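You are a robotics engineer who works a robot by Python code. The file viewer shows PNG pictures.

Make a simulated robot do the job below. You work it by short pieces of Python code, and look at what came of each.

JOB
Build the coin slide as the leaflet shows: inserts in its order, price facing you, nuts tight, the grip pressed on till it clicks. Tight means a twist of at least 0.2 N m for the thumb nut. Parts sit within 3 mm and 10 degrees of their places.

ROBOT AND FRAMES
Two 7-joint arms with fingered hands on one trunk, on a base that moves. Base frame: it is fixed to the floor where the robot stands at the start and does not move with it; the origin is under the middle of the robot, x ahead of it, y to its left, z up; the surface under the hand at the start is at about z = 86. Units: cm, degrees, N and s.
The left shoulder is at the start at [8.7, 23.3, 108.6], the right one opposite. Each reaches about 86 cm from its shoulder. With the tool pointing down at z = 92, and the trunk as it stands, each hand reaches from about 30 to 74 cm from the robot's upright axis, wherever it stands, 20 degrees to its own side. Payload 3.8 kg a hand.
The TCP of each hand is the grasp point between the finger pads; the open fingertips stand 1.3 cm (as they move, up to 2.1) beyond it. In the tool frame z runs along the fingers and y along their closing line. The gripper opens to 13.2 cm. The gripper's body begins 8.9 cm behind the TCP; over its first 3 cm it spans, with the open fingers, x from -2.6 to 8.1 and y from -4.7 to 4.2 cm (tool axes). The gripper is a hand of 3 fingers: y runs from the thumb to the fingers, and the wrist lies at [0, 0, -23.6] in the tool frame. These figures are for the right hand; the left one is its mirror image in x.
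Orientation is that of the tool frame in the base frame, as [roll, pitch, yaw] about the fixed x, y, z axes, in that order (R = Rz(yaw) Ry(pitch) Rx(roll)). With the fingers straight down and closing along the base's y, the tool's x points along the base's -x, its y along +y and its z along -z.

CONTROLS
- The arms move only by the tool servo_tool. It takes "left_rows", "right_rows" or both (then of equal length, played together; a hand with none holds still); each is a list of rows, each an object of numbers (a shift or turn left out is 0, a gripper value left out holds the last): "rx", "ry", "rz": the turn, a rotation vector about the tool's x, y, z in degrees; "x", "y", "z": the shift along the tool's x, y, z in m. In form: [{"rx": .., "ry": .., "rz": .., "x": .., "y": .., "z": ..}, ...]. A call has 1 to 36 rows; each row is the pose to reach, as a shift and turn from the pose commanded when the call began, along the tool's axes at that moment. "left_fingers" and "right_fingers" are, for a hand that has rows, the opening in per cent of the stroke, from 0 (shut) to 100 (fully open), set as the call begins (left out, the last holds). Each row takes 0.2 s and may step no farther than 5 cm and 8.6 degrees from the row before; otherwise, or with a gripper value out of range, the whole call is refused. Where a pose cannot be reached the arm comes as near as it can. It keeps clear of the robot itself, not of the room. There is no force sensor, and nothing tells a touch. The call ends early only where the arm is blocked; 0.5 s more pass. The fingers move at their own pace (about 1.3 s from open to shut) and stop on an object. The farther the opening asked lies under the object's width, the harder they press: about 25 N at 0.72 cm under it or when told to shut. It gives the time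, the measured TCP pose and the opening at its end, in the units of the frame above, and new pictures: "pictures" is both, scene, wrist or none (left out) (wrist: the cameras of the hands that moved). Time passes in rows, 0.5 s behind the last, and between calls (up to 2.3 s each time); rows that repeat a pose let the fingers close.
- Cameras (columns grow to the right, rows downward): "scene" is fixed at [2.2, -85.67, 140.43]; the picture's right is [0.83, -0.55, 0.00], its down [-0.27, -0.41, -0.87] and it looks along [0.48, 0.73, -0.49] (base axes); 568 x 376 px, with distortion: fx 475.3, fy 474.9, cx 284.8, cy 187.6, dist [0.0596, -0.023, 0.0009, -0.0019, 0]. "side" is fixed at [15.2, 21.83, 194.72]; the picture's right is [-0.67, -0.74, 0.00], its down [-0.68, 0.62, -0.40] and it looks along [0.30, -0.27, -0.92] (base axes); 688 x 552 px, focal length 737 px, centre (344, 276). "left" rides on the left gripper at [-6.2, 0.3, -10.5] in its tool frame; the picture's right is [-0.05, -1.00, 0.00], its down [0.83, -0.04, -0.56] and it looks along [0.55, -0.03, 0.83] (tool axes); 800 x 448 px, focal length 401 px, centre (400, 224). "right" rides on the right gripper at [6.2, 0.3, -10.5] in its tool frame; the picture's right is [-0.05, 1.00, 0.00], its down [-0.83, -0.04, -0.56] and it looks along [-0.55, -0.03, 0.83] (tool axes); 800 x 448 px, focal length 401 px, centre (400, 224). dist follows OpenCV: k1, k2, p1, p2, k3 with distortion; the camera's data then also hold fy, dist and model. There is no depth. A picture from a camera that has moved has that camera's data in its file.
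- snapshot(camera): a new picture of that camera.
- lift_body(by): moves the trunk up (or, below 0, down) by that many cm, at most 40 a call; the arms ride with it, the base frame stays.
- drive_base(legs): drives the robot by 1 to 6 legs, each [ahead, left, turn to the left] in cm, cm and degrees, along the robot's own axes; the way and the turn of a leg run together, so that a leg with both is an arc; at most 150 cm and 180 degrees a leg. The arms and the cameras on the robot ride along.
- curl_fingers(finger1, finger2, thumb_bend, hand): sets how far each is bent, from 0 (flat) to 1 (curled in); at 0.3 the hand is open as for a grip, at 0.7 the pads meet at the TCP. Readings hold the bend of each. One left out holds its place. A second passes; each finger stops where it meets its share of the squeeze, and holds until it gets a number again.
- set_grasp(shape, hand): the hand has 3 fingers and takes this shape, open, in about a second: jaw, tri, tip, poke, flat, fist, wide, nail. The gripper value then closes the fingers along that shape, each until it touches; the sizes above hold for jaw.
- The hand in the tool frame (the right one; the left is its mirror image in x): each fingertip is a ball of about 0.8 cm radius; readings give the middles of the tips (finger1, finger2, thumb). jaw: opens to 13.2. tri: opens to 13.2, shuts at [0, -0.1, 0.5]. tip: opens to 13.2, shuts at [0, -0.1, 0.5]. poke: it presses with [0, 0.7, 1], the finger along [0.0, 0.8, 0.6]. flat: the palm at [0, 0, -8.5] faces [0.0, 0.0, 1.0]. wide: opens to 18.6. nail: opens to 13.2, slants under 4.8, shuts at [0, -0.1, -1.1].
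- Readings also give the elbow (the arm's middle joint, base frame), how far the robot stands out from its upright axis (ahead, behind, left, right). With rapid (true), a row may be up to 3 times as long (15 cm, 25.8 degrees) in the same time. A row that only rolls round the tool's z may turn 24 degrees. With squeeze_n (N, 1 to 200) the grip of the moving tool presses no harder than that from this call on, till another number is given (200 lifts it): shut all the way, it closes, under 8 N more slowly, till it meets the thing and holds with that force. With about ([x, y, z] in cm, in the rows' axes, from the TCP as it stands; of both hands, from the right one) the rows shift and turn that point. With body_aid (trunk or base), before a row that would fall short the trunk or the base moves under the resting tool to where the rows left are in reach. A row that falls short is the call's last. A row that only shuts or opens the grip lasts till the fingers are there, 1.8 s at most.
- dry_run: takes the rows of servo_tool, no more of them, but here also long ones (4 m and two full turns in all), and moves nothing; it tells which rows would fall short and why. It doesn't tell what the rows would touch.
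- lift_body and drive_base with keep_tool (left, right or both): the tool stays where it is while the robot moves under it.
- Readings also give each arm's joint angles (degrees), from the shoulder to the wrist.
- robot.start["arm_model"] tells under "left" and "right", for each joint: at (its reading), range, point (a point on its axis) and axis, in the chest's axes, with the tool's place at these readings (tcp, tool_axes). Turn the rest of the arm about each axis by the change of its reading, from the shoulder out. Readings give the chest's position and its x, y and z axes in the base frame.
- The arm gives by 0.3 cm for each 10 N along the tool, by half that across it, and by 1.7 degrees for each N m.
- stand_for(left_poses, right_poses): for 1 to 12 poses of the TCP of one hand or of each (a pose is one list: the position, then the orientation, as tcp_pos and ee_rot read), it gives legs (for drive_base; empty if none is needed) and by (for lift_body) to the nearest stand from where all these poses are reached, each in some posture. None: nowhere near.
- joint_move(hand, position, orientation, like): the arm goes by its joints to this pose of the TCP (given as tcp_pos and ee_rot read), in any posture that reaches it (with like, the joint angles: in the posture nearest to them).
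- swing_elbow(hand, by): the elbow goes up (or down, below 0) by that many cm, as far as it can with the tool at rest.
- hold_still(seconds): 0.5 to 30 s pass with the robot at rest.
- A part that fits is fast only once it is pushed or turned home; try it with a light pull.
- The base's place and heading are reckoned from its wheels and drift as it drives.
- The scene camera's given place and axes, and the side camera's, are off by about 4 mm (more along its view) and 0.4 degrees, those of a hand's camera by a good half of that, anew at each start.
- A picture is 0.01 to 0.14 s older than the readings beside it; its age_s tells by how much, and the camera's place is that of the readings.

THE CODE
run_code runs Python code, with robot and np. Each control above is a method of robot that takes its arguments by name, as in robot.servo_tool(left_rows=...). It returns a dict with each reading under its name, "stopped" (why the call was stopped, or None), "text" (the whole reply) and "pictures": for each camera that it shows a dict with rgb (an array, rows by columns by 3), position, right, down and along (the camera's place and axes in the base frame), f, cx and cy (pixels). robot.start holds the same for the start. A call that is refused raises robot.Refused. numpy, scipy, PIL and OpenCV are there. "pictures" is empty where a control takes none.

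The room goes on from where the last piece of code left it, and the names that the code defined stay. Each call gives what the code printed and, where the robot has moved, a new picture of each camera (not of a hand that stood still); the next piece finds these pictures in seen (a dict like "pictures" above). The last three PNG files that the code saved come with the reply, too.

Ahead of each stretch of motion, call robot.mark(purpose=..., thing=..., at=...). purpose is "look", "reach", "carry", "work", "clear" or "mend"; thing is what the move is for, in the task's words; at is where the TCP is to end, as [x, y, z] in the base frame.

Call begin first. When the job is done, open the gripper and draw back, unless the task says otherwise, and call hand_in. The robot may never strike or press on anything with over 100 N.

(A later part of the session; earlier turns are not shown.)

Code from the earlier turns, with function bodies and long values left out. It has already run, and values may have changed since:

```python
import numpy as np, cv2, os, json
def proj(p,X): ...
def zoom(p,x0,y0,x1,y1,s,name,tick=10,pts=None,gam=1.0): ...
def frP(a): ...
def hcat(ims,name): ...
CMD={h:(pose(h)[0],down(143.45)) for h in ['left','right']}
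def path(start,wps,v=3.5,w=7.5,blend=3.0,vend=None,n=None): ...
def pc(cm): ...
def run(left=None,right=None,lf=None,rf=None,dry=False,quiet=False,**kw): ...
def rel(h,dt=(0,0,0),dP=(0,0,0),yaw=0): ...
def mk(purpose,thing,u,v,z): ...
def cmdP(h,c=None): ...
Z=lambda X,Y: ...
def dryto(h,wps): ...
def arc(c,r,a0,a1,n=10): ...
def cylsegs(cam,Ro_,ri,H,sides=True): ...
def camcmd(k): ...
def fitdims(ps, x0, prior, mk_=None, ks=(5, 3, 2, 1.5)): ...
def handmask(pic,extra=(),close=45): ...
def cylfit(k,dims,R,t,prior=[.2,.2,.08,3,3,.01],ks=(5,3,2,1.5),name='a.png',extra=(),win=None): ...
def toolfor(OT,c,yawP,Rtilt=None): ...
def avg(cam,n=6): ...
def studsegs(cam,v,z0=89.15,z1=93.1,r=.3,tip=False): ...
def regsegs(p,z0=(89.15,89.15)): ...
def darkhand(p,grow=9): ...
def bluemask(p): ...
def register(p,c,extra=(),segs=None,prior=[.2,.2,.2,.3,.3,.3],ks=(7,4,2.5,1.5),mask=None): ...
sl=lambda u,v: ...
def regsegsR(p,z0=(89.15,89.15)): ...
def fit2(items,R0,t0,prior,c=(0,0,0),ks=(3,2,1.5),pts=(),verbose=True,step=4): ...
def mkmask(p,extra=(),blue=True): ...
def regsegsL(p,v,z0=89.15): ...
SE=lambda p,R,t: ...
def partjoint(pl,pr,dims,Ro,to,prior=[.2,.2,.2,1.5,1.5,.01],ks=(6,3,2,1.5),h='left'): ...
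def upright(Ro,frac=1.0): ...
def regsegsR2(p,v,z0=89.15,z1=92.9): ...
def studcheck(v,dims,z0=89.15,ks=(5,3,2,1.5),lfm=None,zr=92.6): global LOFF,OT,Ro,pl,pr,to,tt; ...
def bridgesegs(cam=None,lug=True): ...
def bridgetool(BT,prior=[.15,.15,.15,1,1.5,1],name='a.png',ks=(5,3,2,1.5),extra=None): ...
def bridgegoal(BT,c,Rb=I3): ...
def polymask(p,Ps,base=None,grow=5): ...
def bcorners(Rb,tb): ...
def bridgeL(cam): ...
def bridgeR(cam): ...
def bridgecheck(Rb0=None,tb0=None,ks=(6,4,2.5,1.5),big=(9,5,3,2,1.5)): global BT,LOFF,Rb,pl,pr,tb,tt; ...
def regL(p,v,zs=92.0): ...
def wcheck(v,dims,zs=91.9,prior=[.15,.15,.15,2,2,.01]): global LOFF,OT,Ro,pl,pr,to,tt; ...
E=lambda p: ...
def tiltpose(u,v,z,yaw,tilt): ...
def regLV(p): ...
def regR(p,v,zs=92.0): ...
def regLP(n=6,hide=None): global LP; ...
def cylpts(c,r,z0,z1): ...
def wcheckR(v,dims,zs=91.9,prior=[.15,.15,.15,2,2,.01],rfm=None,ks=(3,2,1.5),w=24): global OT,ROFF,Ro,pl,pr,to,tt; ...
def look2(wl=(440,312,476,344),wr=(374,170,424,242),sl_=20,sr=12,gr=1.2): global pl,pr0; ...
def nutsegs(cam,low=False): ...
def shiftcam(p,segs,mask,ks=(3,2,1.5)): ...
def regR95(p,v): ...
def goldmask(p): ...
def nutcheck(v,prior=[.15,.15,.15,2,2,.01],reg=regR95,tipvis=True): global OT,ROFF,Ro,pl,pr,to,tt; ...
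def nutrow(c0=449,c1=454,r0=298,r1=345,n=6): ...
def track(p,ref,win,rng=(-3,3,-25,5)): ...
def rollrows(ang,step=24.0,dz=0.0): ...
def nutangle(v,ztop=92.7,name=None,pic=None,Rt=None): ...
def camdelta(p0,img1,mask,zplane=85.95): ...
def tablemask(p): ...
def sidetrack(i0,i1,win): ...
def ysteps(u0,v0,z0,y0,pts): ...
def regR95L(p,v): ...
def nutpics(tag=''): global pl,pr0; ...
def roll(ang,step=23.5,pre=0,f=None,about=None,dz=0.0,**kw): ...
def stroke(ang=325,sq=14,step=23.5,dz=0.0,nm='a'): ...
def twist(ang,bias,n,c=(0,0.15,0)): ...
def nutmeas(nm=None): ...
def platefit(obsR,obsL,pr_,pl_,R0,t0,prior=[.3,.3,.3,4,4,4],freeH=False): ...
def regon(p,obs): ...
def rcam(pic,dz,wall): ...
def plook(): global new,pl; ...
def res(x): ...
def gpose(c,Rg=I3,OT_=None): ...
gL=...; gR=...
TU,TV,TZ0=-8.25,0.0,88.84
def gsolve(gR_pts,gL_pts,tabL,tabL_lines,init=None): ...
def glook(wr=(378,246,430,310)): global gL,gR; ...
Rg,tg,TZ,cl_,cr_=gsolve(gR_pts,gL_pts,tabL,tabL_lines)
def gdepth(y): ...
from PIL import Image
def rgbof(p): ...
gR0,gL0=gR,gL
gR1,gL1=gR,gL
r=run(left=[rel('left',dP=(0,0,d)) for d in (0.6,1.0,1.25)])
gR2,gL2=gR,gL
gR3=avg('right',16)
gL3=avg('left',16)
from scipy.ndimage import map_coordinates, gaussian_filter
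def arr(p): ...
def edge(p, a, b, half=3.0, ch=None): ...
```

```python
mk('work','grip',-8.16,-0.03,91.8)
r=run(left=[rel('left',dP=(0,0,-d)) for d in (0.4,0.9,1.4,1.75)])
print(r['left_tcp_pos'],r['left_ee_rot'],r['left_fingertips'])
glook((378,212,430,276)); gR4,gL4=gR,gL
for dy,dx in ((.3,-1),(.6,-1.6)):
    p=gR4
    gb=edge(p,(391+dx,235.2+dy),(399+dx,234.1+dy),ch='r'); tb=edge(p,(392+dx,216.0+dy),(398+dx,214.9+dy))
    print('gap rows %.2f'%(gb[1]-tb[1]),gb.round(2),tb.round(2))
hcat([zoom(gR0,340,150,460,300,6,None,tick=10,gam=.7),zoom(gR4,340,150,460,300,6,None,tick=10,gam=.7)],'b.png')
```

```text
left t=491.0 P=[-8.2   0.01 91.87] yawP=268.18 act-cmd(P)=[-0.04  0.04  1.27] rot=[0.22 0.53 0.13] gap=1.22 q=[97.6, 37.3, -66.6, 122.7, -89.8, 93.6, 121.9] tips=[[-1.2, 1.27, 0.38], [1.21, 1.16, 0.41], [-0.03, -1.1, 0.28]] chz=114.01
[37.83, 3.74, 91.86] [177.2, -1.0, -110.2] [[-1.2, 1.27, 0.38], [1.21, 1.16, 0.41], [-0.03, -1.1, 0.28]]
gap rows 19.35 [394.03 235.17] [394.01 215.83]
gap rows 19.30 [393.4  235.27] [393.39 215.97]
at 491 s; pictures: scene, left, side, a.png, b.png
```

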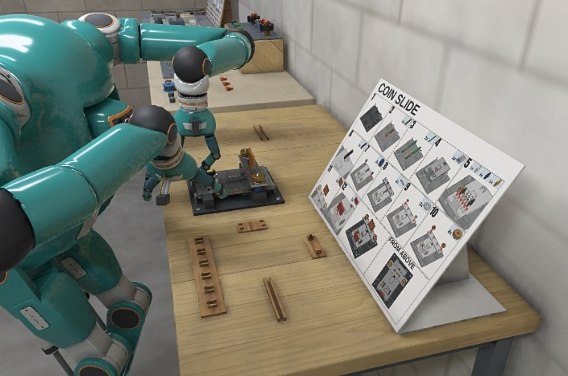

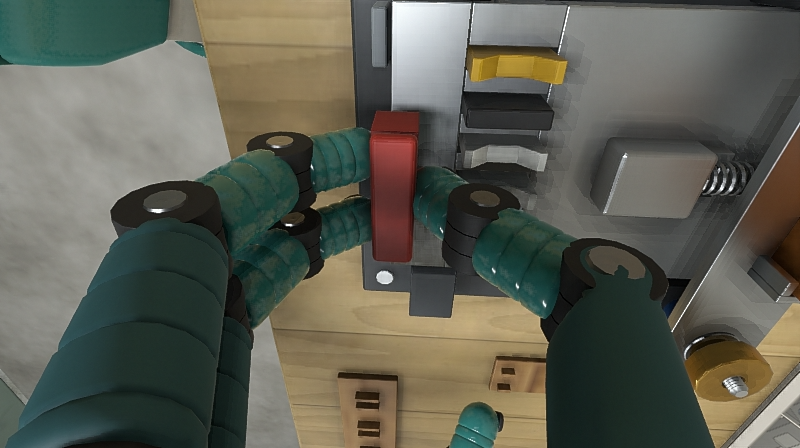

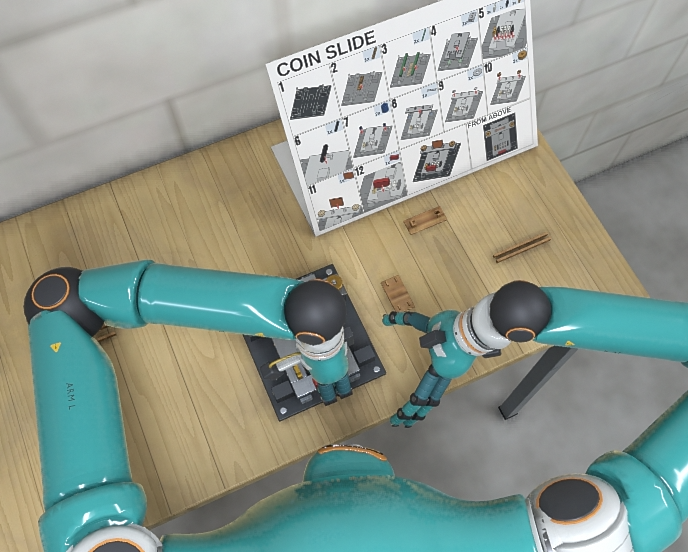

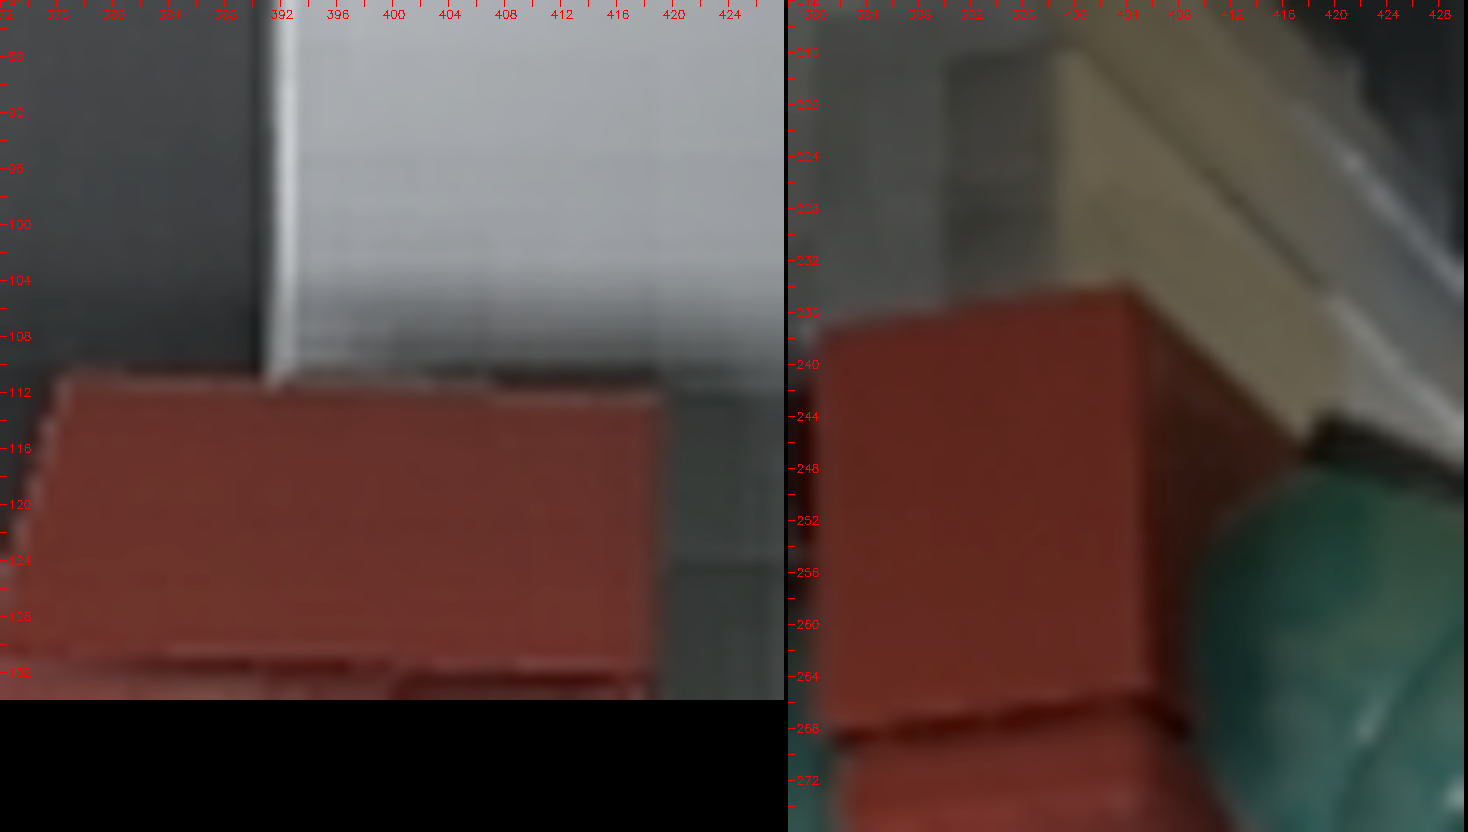

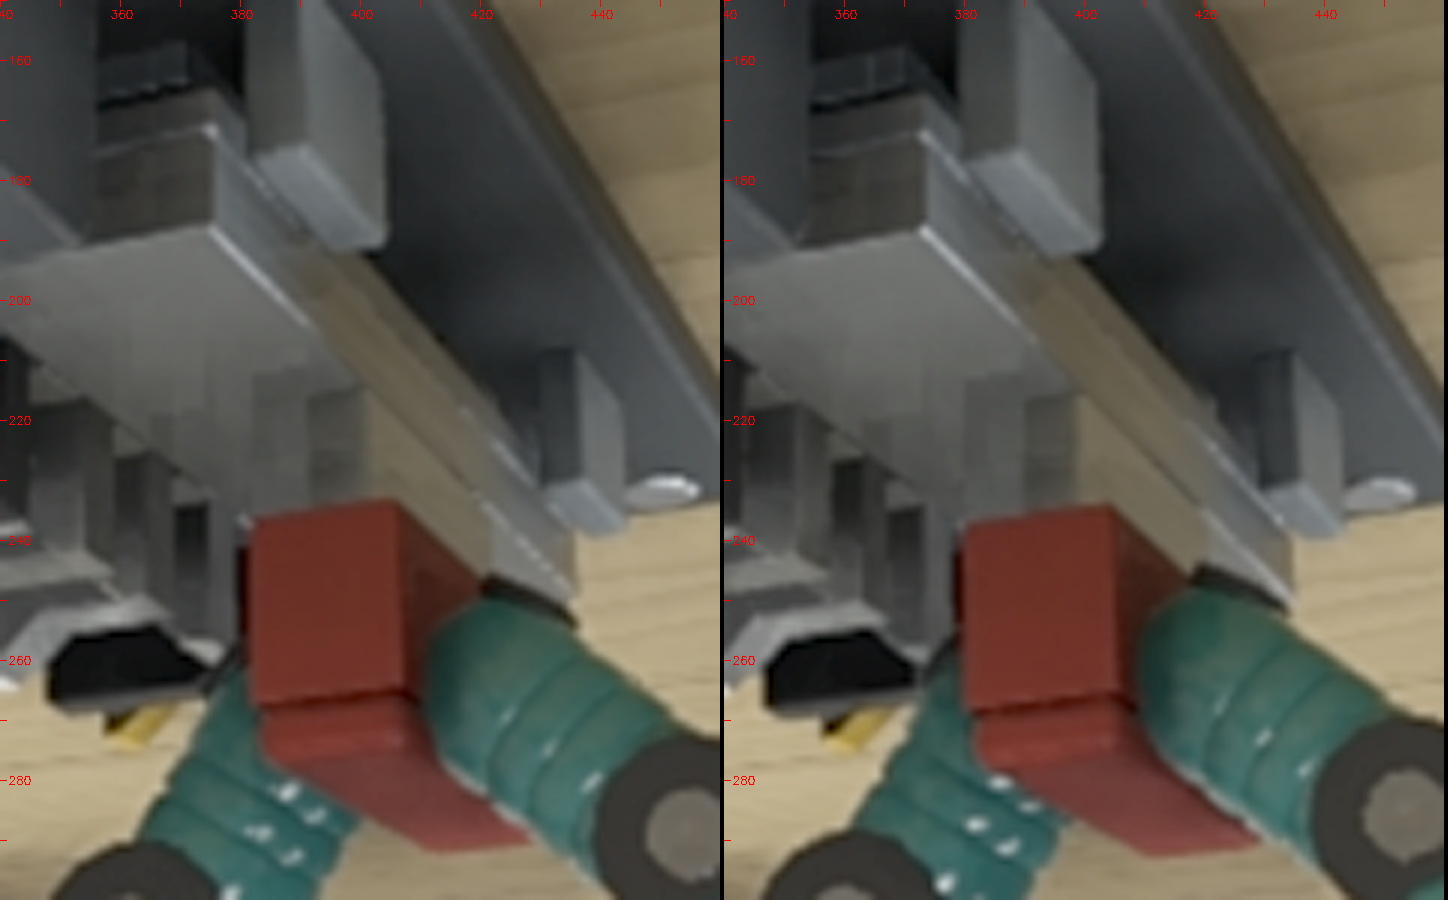

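```python
mk('clear','grip',-8.2,-0.03,96.0)
run(left=[rel('left',dP=(0,0,d)) for d in (0.8,1.4)],pictures='none')
print(cmdP('left')[1])
rows=[CMD['left']]+[rel('left',dP=(-0.03,0,d)) for d in (0.4,1.6,4.0)]
r=run(left=rows,lf=pc(1.85))
s=avg('left',6); t=avg('right',6)
Image.fromarray(np.vstack([rgbof(t),rgbof(s)])).save('a.png')
LF=(frP([-12,4,107]),CMD['left'][1]); RF=(frP([-14,-15,104]),CMD['right'][1])
run(left=path(CMD['left'],[LF],3.5,7.5,3.0),right=path(CMD['right'],[RF],3.5,7.5,3.0),dry=True);
```

```text
left t=491.6 gap=1.16 q=[98.0, 37.3, -66.4, 122.5, -88.9, 94.0, 122.0] tips=[[-1.2, 1.27, 0.38], [1.22, 1.17, 0.47], [-0.03, -1.1, 0.28]] chz=113.93
[-8.16 -0.03 92.  ]
left t=493.2 P=[-8.13  0.12 95.91] yawP=268.26 act-cmd(P)=[ 0.06  0.15 -0.09] rot=[0.04 0.09 0.02] gap=1.8 q=[101.7, 38.1, -62.5, 122.0, -83.2, 96.5, 122.5] tips=[[-1.2, 1.71, 0.45], [1.15, 1.7, 0.48], [0.06, -1.83, 0.46]] chz=113.97
every row is in reach
at 493 s; pictures: scene, left, side, a.png
```

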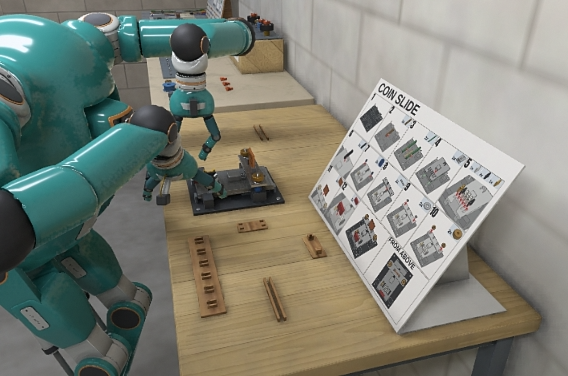

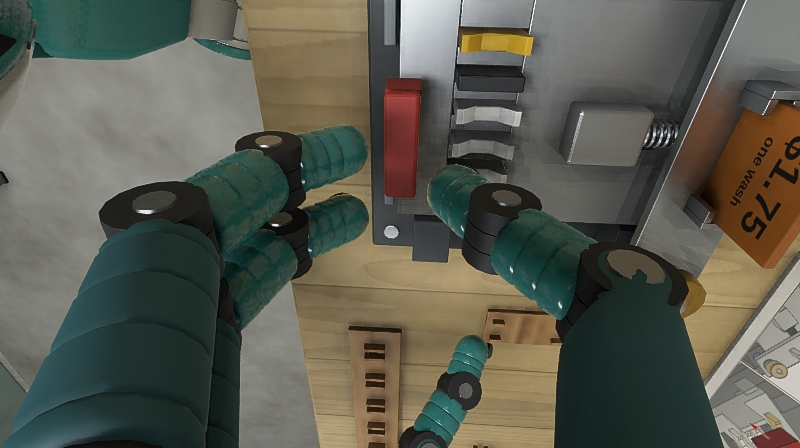

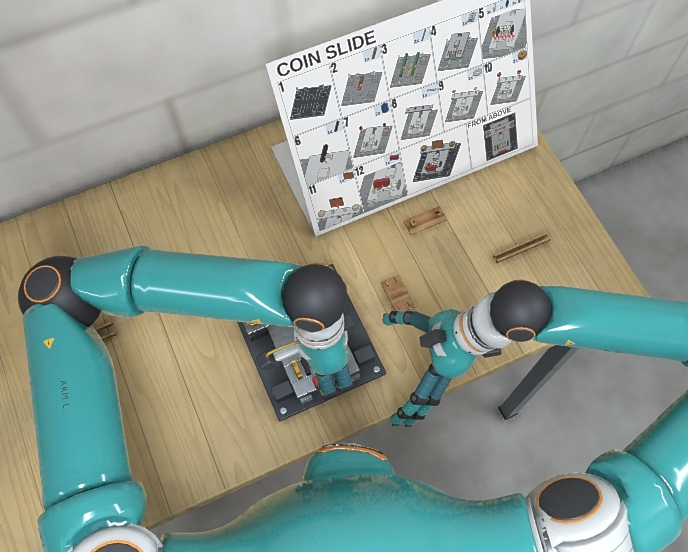

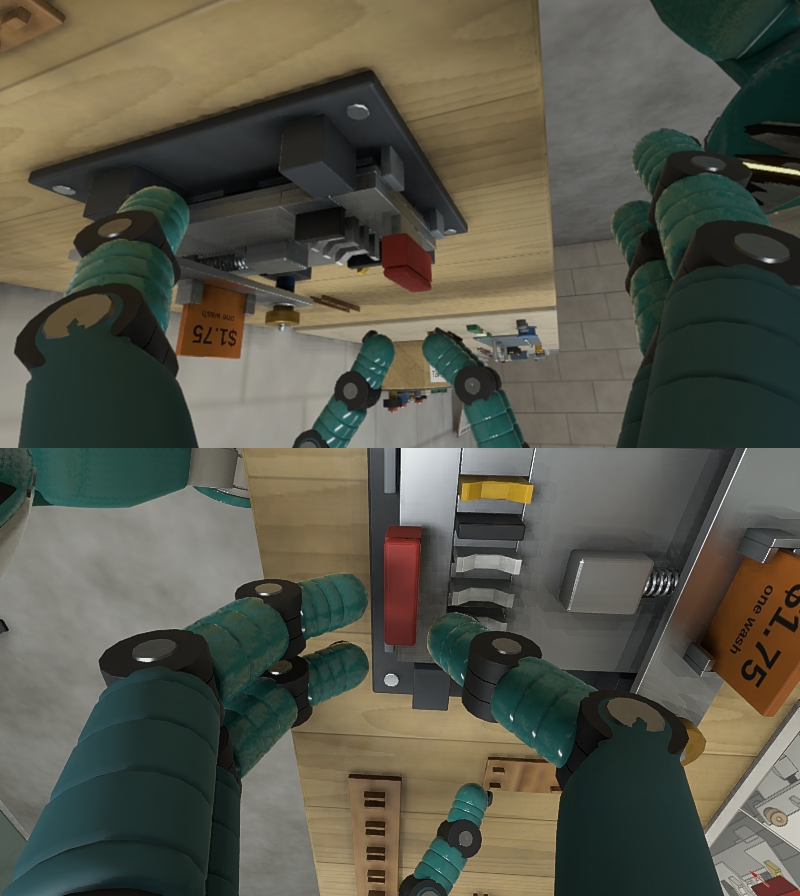

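```python
p=t
gb=edge(p,(391,235.2),(399,234.1),ch='r'); tb=edge(p,(392,216.0),(398,214.9)); print('gap rows %.2f'%(gb[1]-tb[1]),gb.round(2),tb.round(2))
LF=(frP([-6,11,107]),CMD['left'][1]); RF=(frP([-11,-17,104]),CMD['right'][1])
LM=(frP([-8,2,102]),CMD['left'][1])
pl=path(CMD['left'],[LM,LF],3.5,7.5,3.0); pr=path(CMD['right'],[RF],3.0,7.5,3.0)
d=run(left=pl,right=pr,dry=True)
if 'every row is in reach' in d['text']:
    mk('clear','coin slide',-6,11,107)
    r=run(left=pl,right=pr,lf=100)
    fL=avg('left',10); fR=avg('right',10); fS=avg('side',10)
    zoom(fL,0,0,800,448,2,'a.png',tick=50); zoom(fR,0,0,800,448,2,'b.png',tick=50); zoom(fS,220,250,420,440,6,'c.png',tick=20)
```

```text
gap rows 19.24 [394.98 234.48] [394.96 215.24]
every row is in reach
left t=495.1 P=[ -5.99  11.18 106.85] yawP=268.21 act-cmd(P)=[ 0.01  0.18 -0.15] rot=[0.06 0.06 0.08] gap=13.15 q=[108.6, 61.7, -50.1, 129.8, -60.7, 101.4, 114.7] tips=[[-1.25, 7.38, 0.52], [1.17, 7.45, 0.44], [0.03, -7.47, 0.38]] chz=113.71
right t=495.1 P=[-10.99 -16.78 104.07] yawP=251.89 act-cmd(P)=[0.01 0.22 0.07] rot=[0.2  0.01 0.09] gap=13.14 q=[67.7, 95.8, -30.4, 132.0, -53.6, 66.4, 55.3] tips=[[1.16, 7.44, 0.5], [-1.21, 7.41, 0.52], [-0.03, -7.56, 0.43]] chz=113.71
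at 495 s; pictures: scene, right, left, side, a.png, b.png, c.png
```

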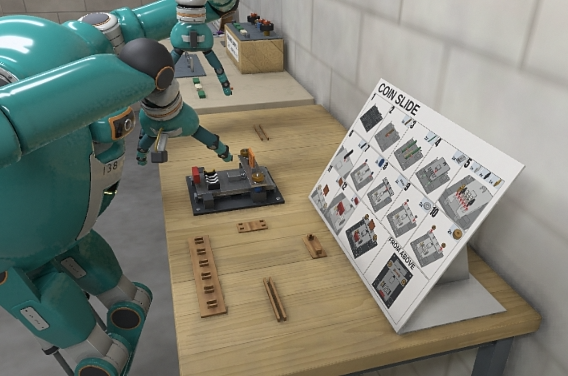

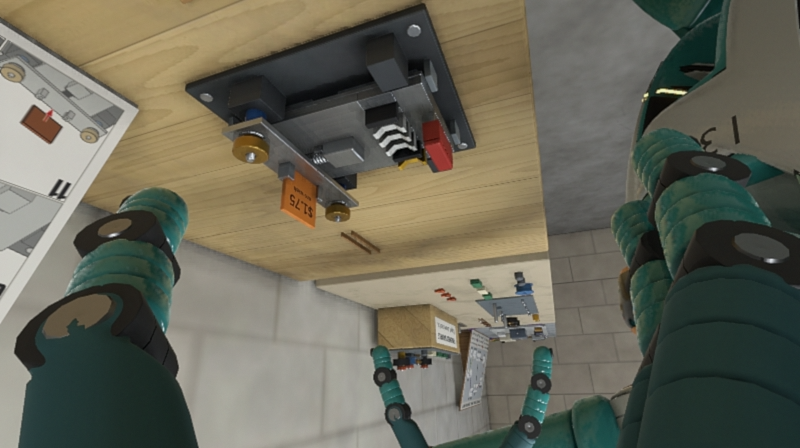

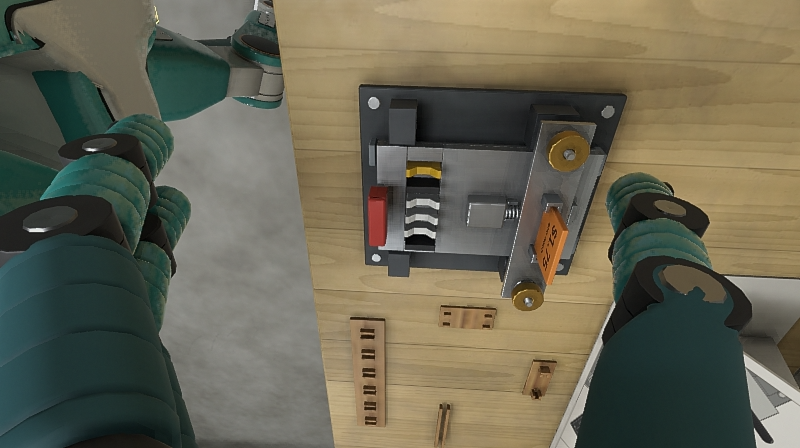

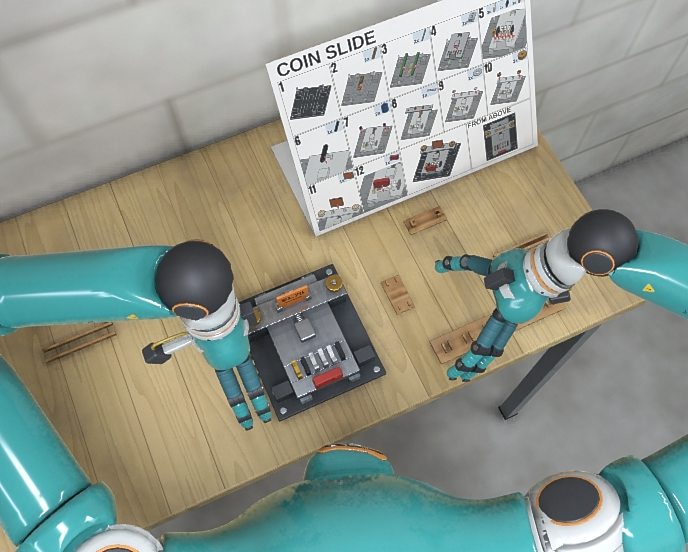

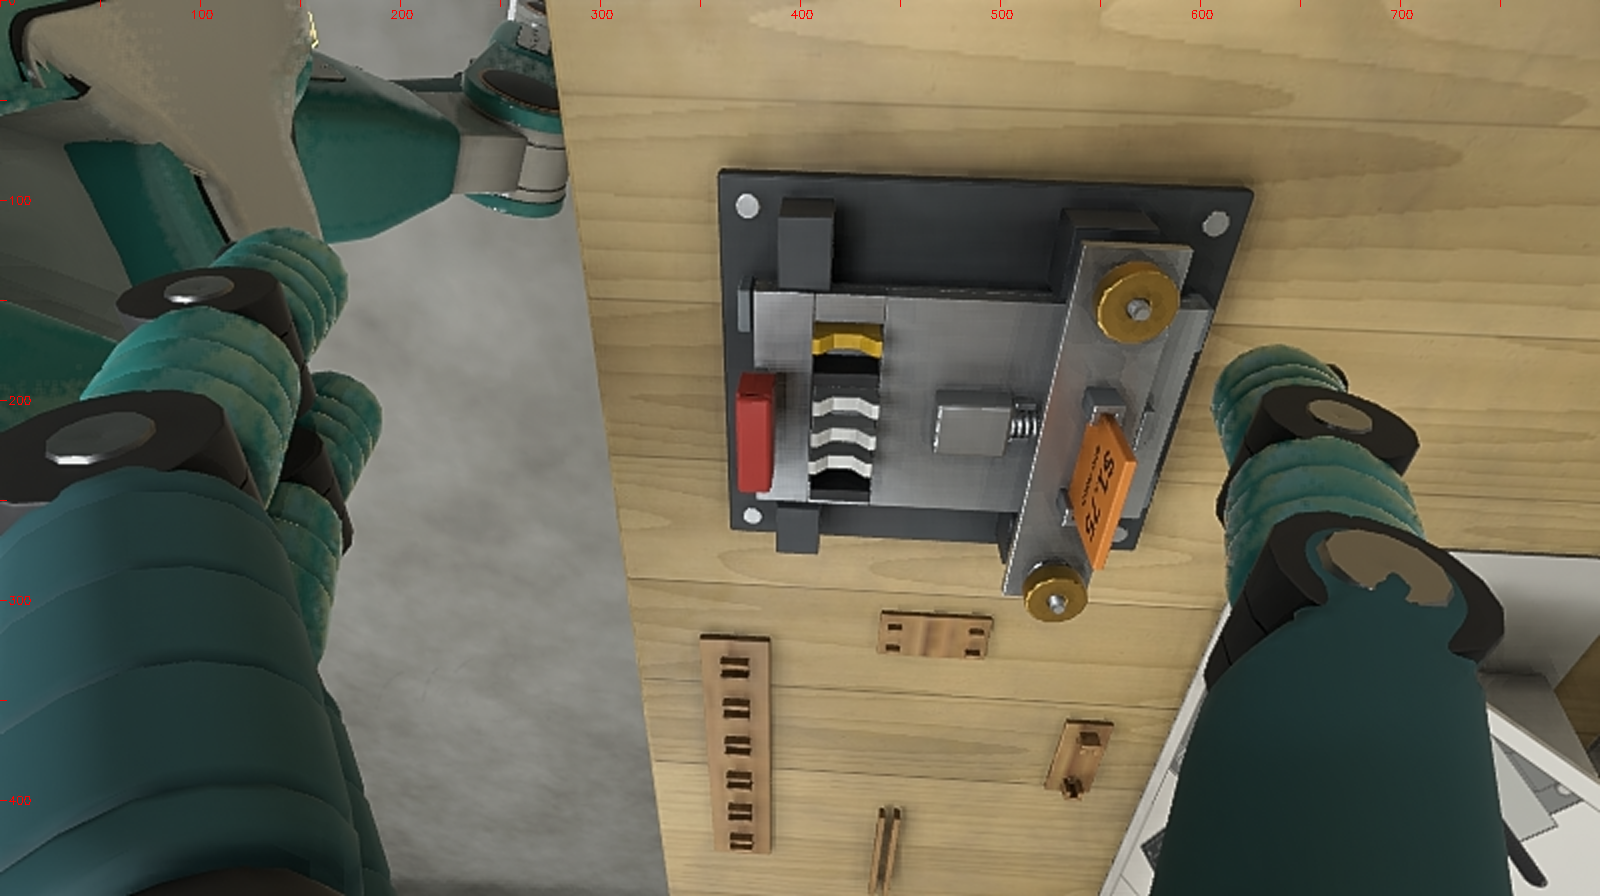

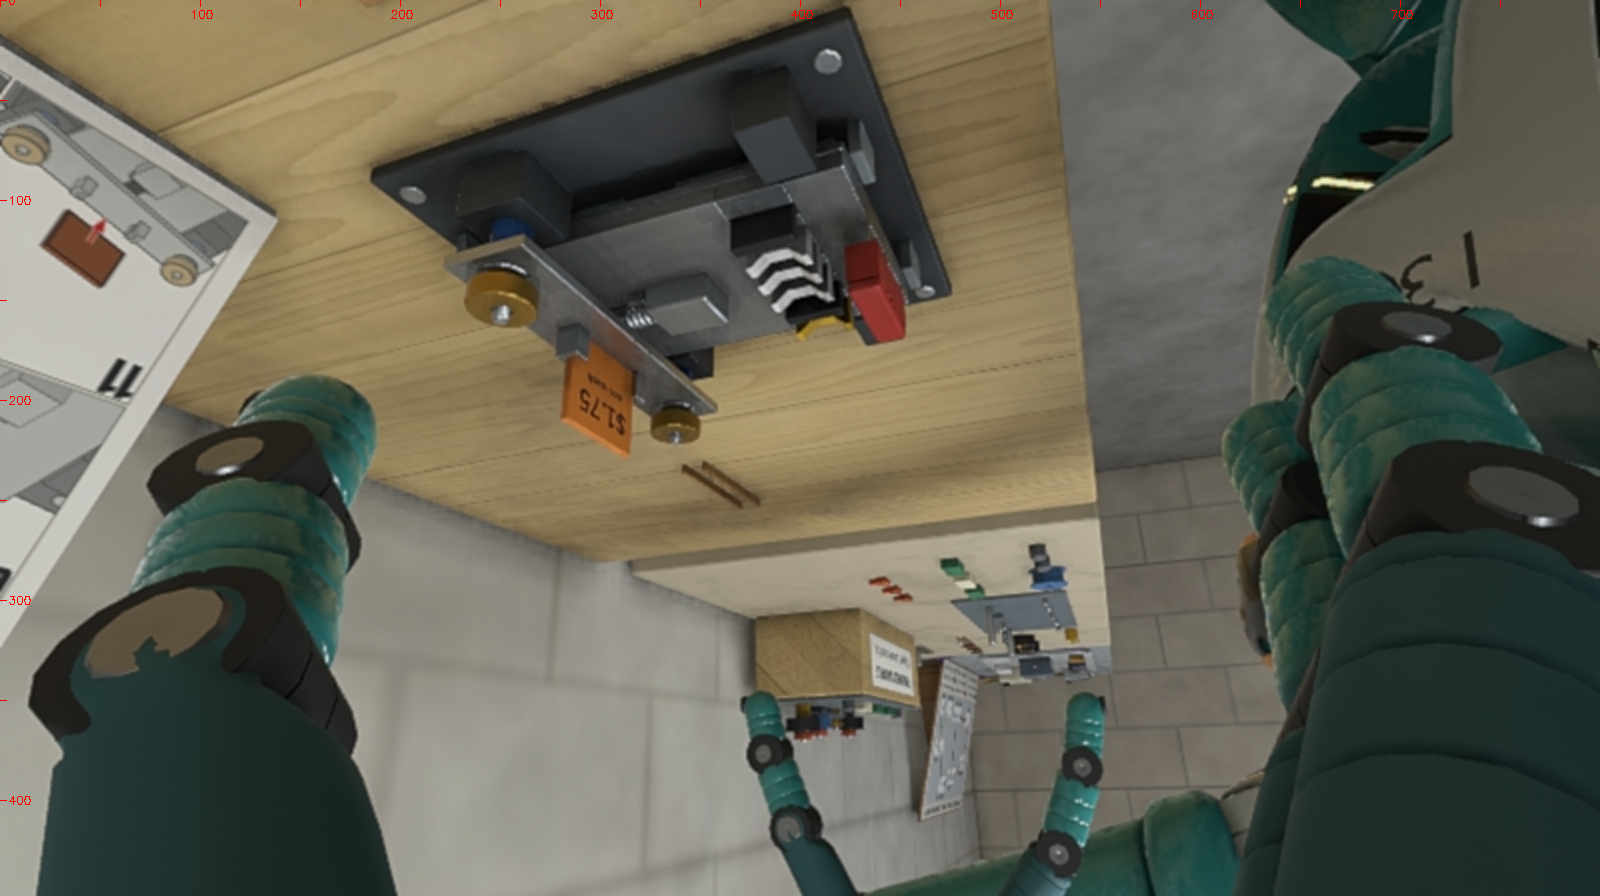

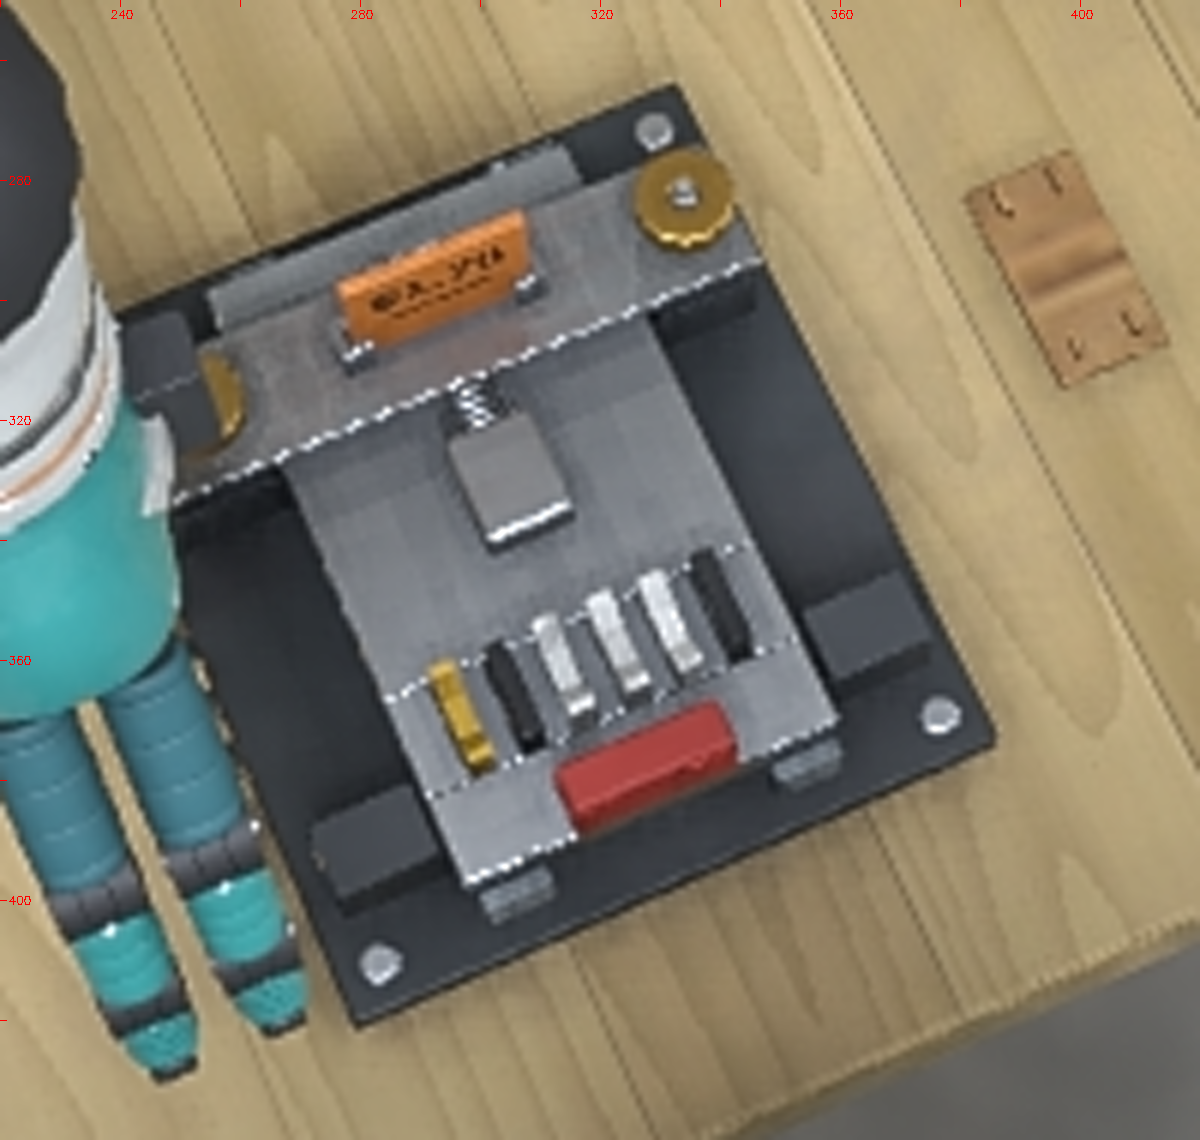

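```python
hcat([zoom(fR,290,80,470,190,6,None,tick=20,gam=.7),zoom(fL,360,140,540,260,4,None,tick=20,gam=.7)],'a.png')
sc=avg('scene',12)
hcat([zoom(sc,180,135,290,220,9,None,tick=10,gam=.7),zoom(sc,425,165,505,235,10,None,tick=10)],'b.png')
hcat([zoom(fS,475,5,535,65,14,None,tick=10),zoom(fS,405,105,530,195,8,None,tick=10)],'c.png')
```

```text
at 495 s; pictures: a.png, b.png, c.png
```

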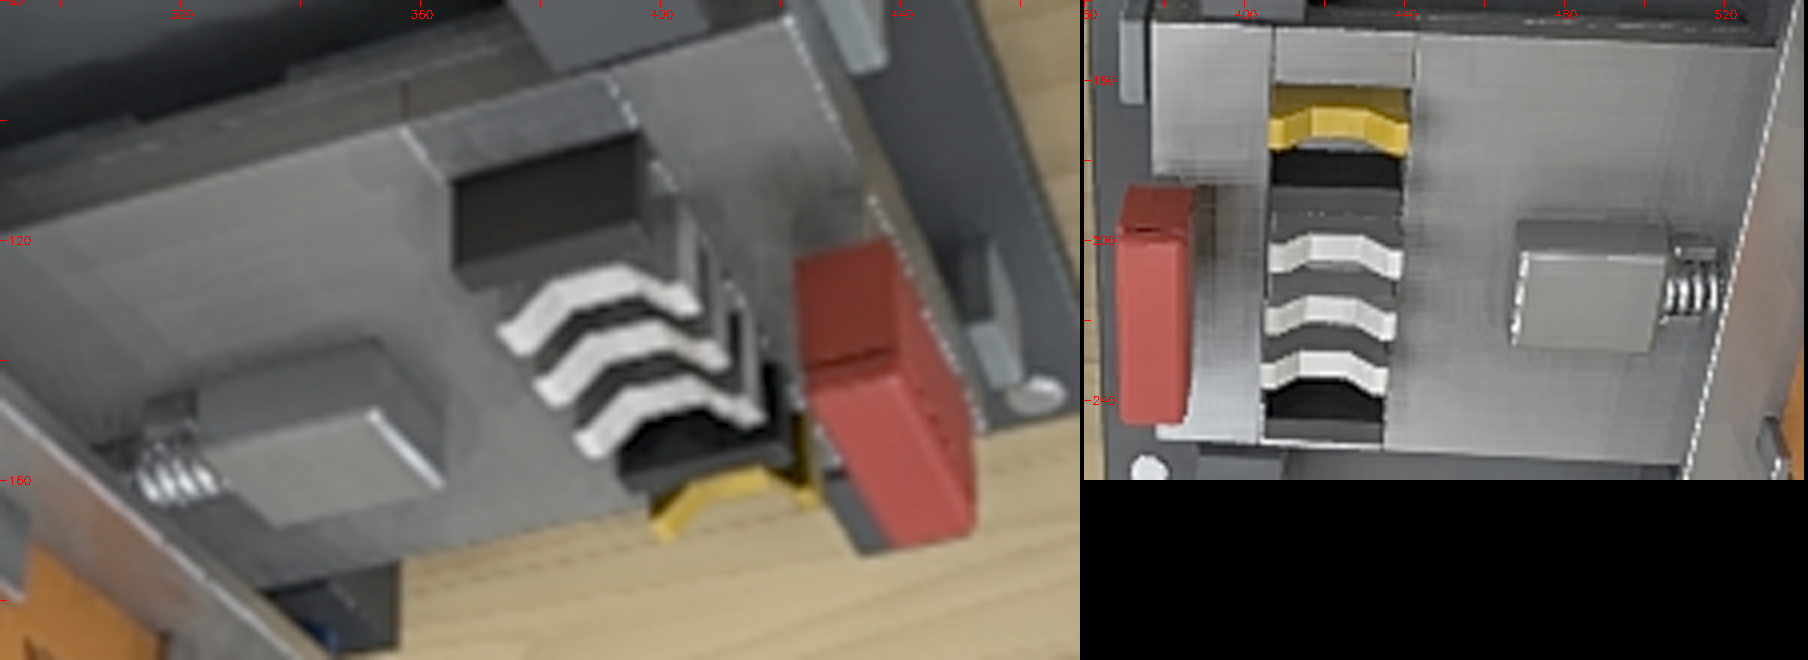

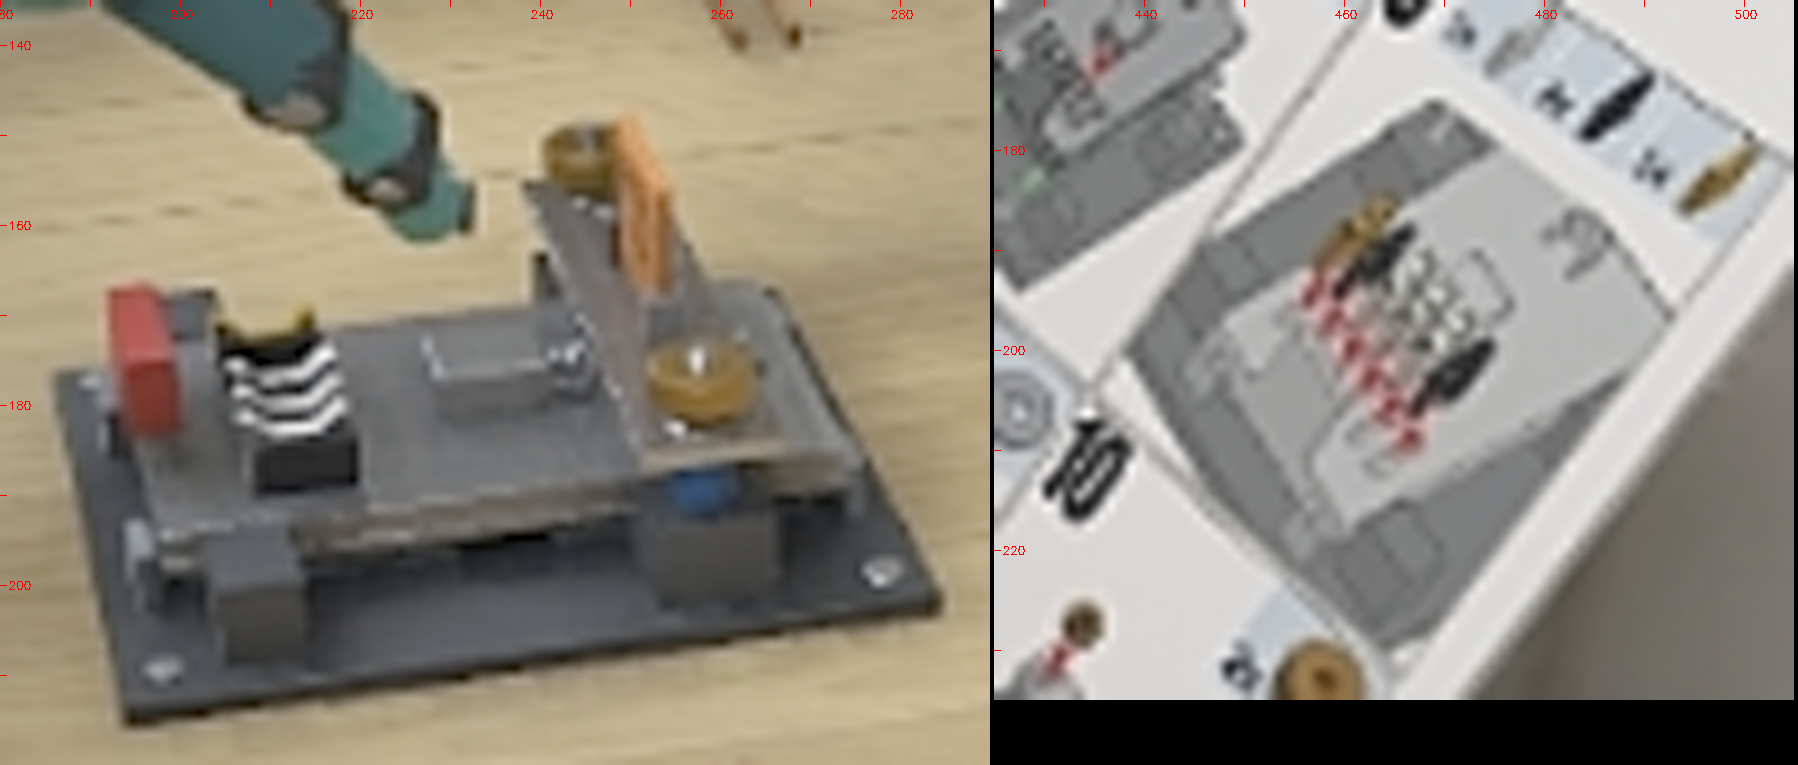

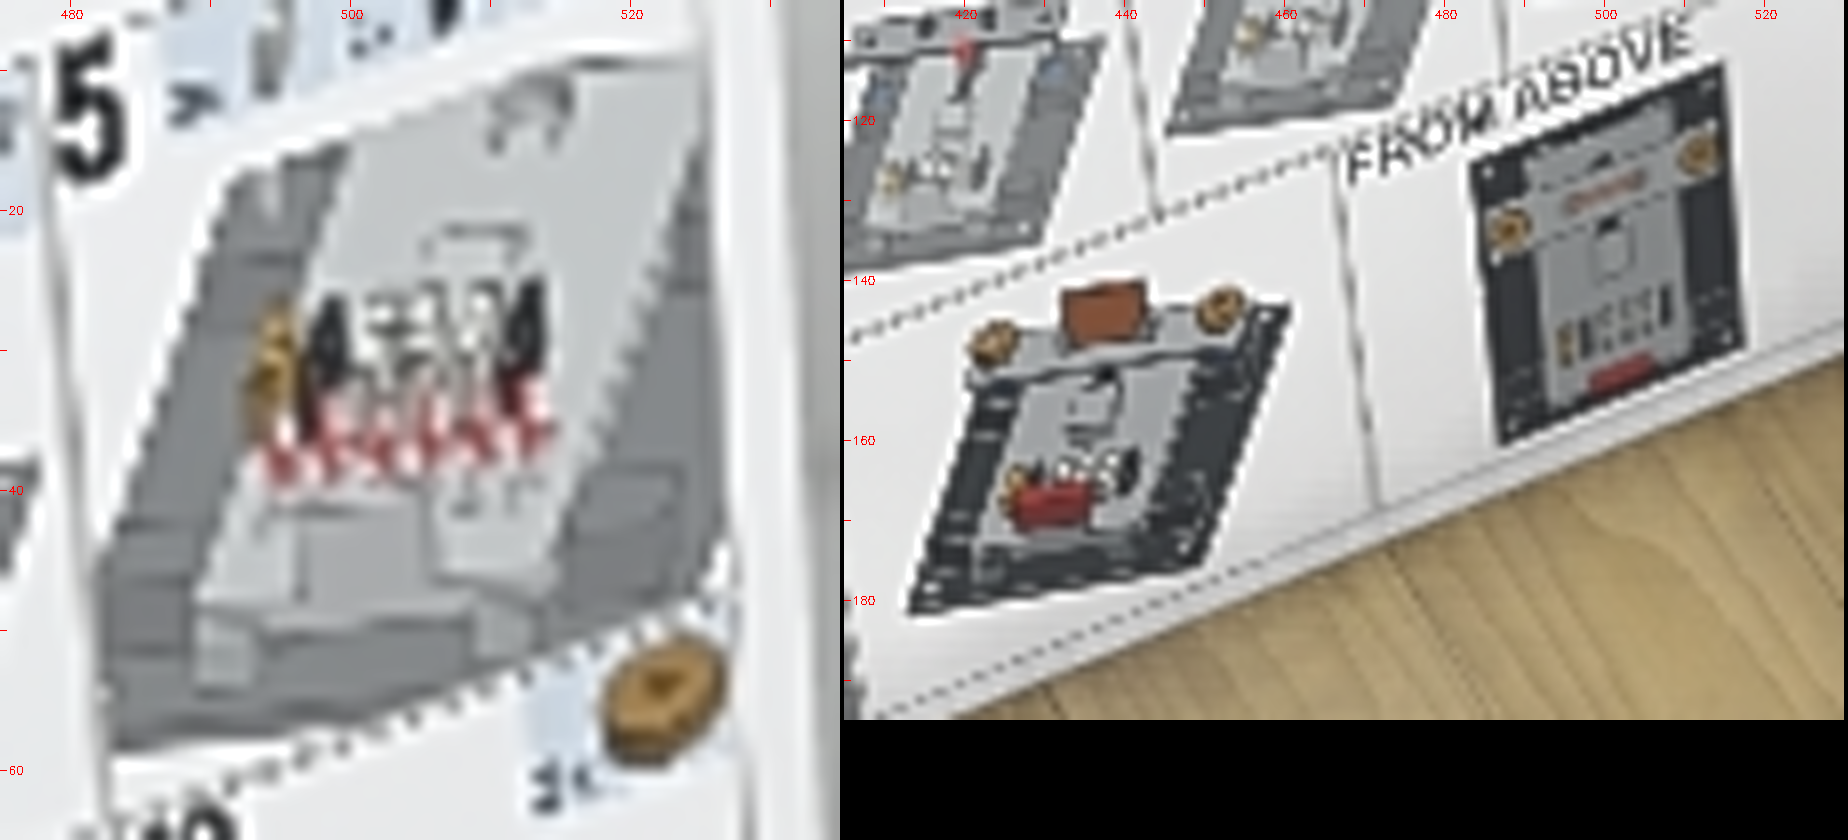

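Request:
hand_in()

```text
Handed in.
```

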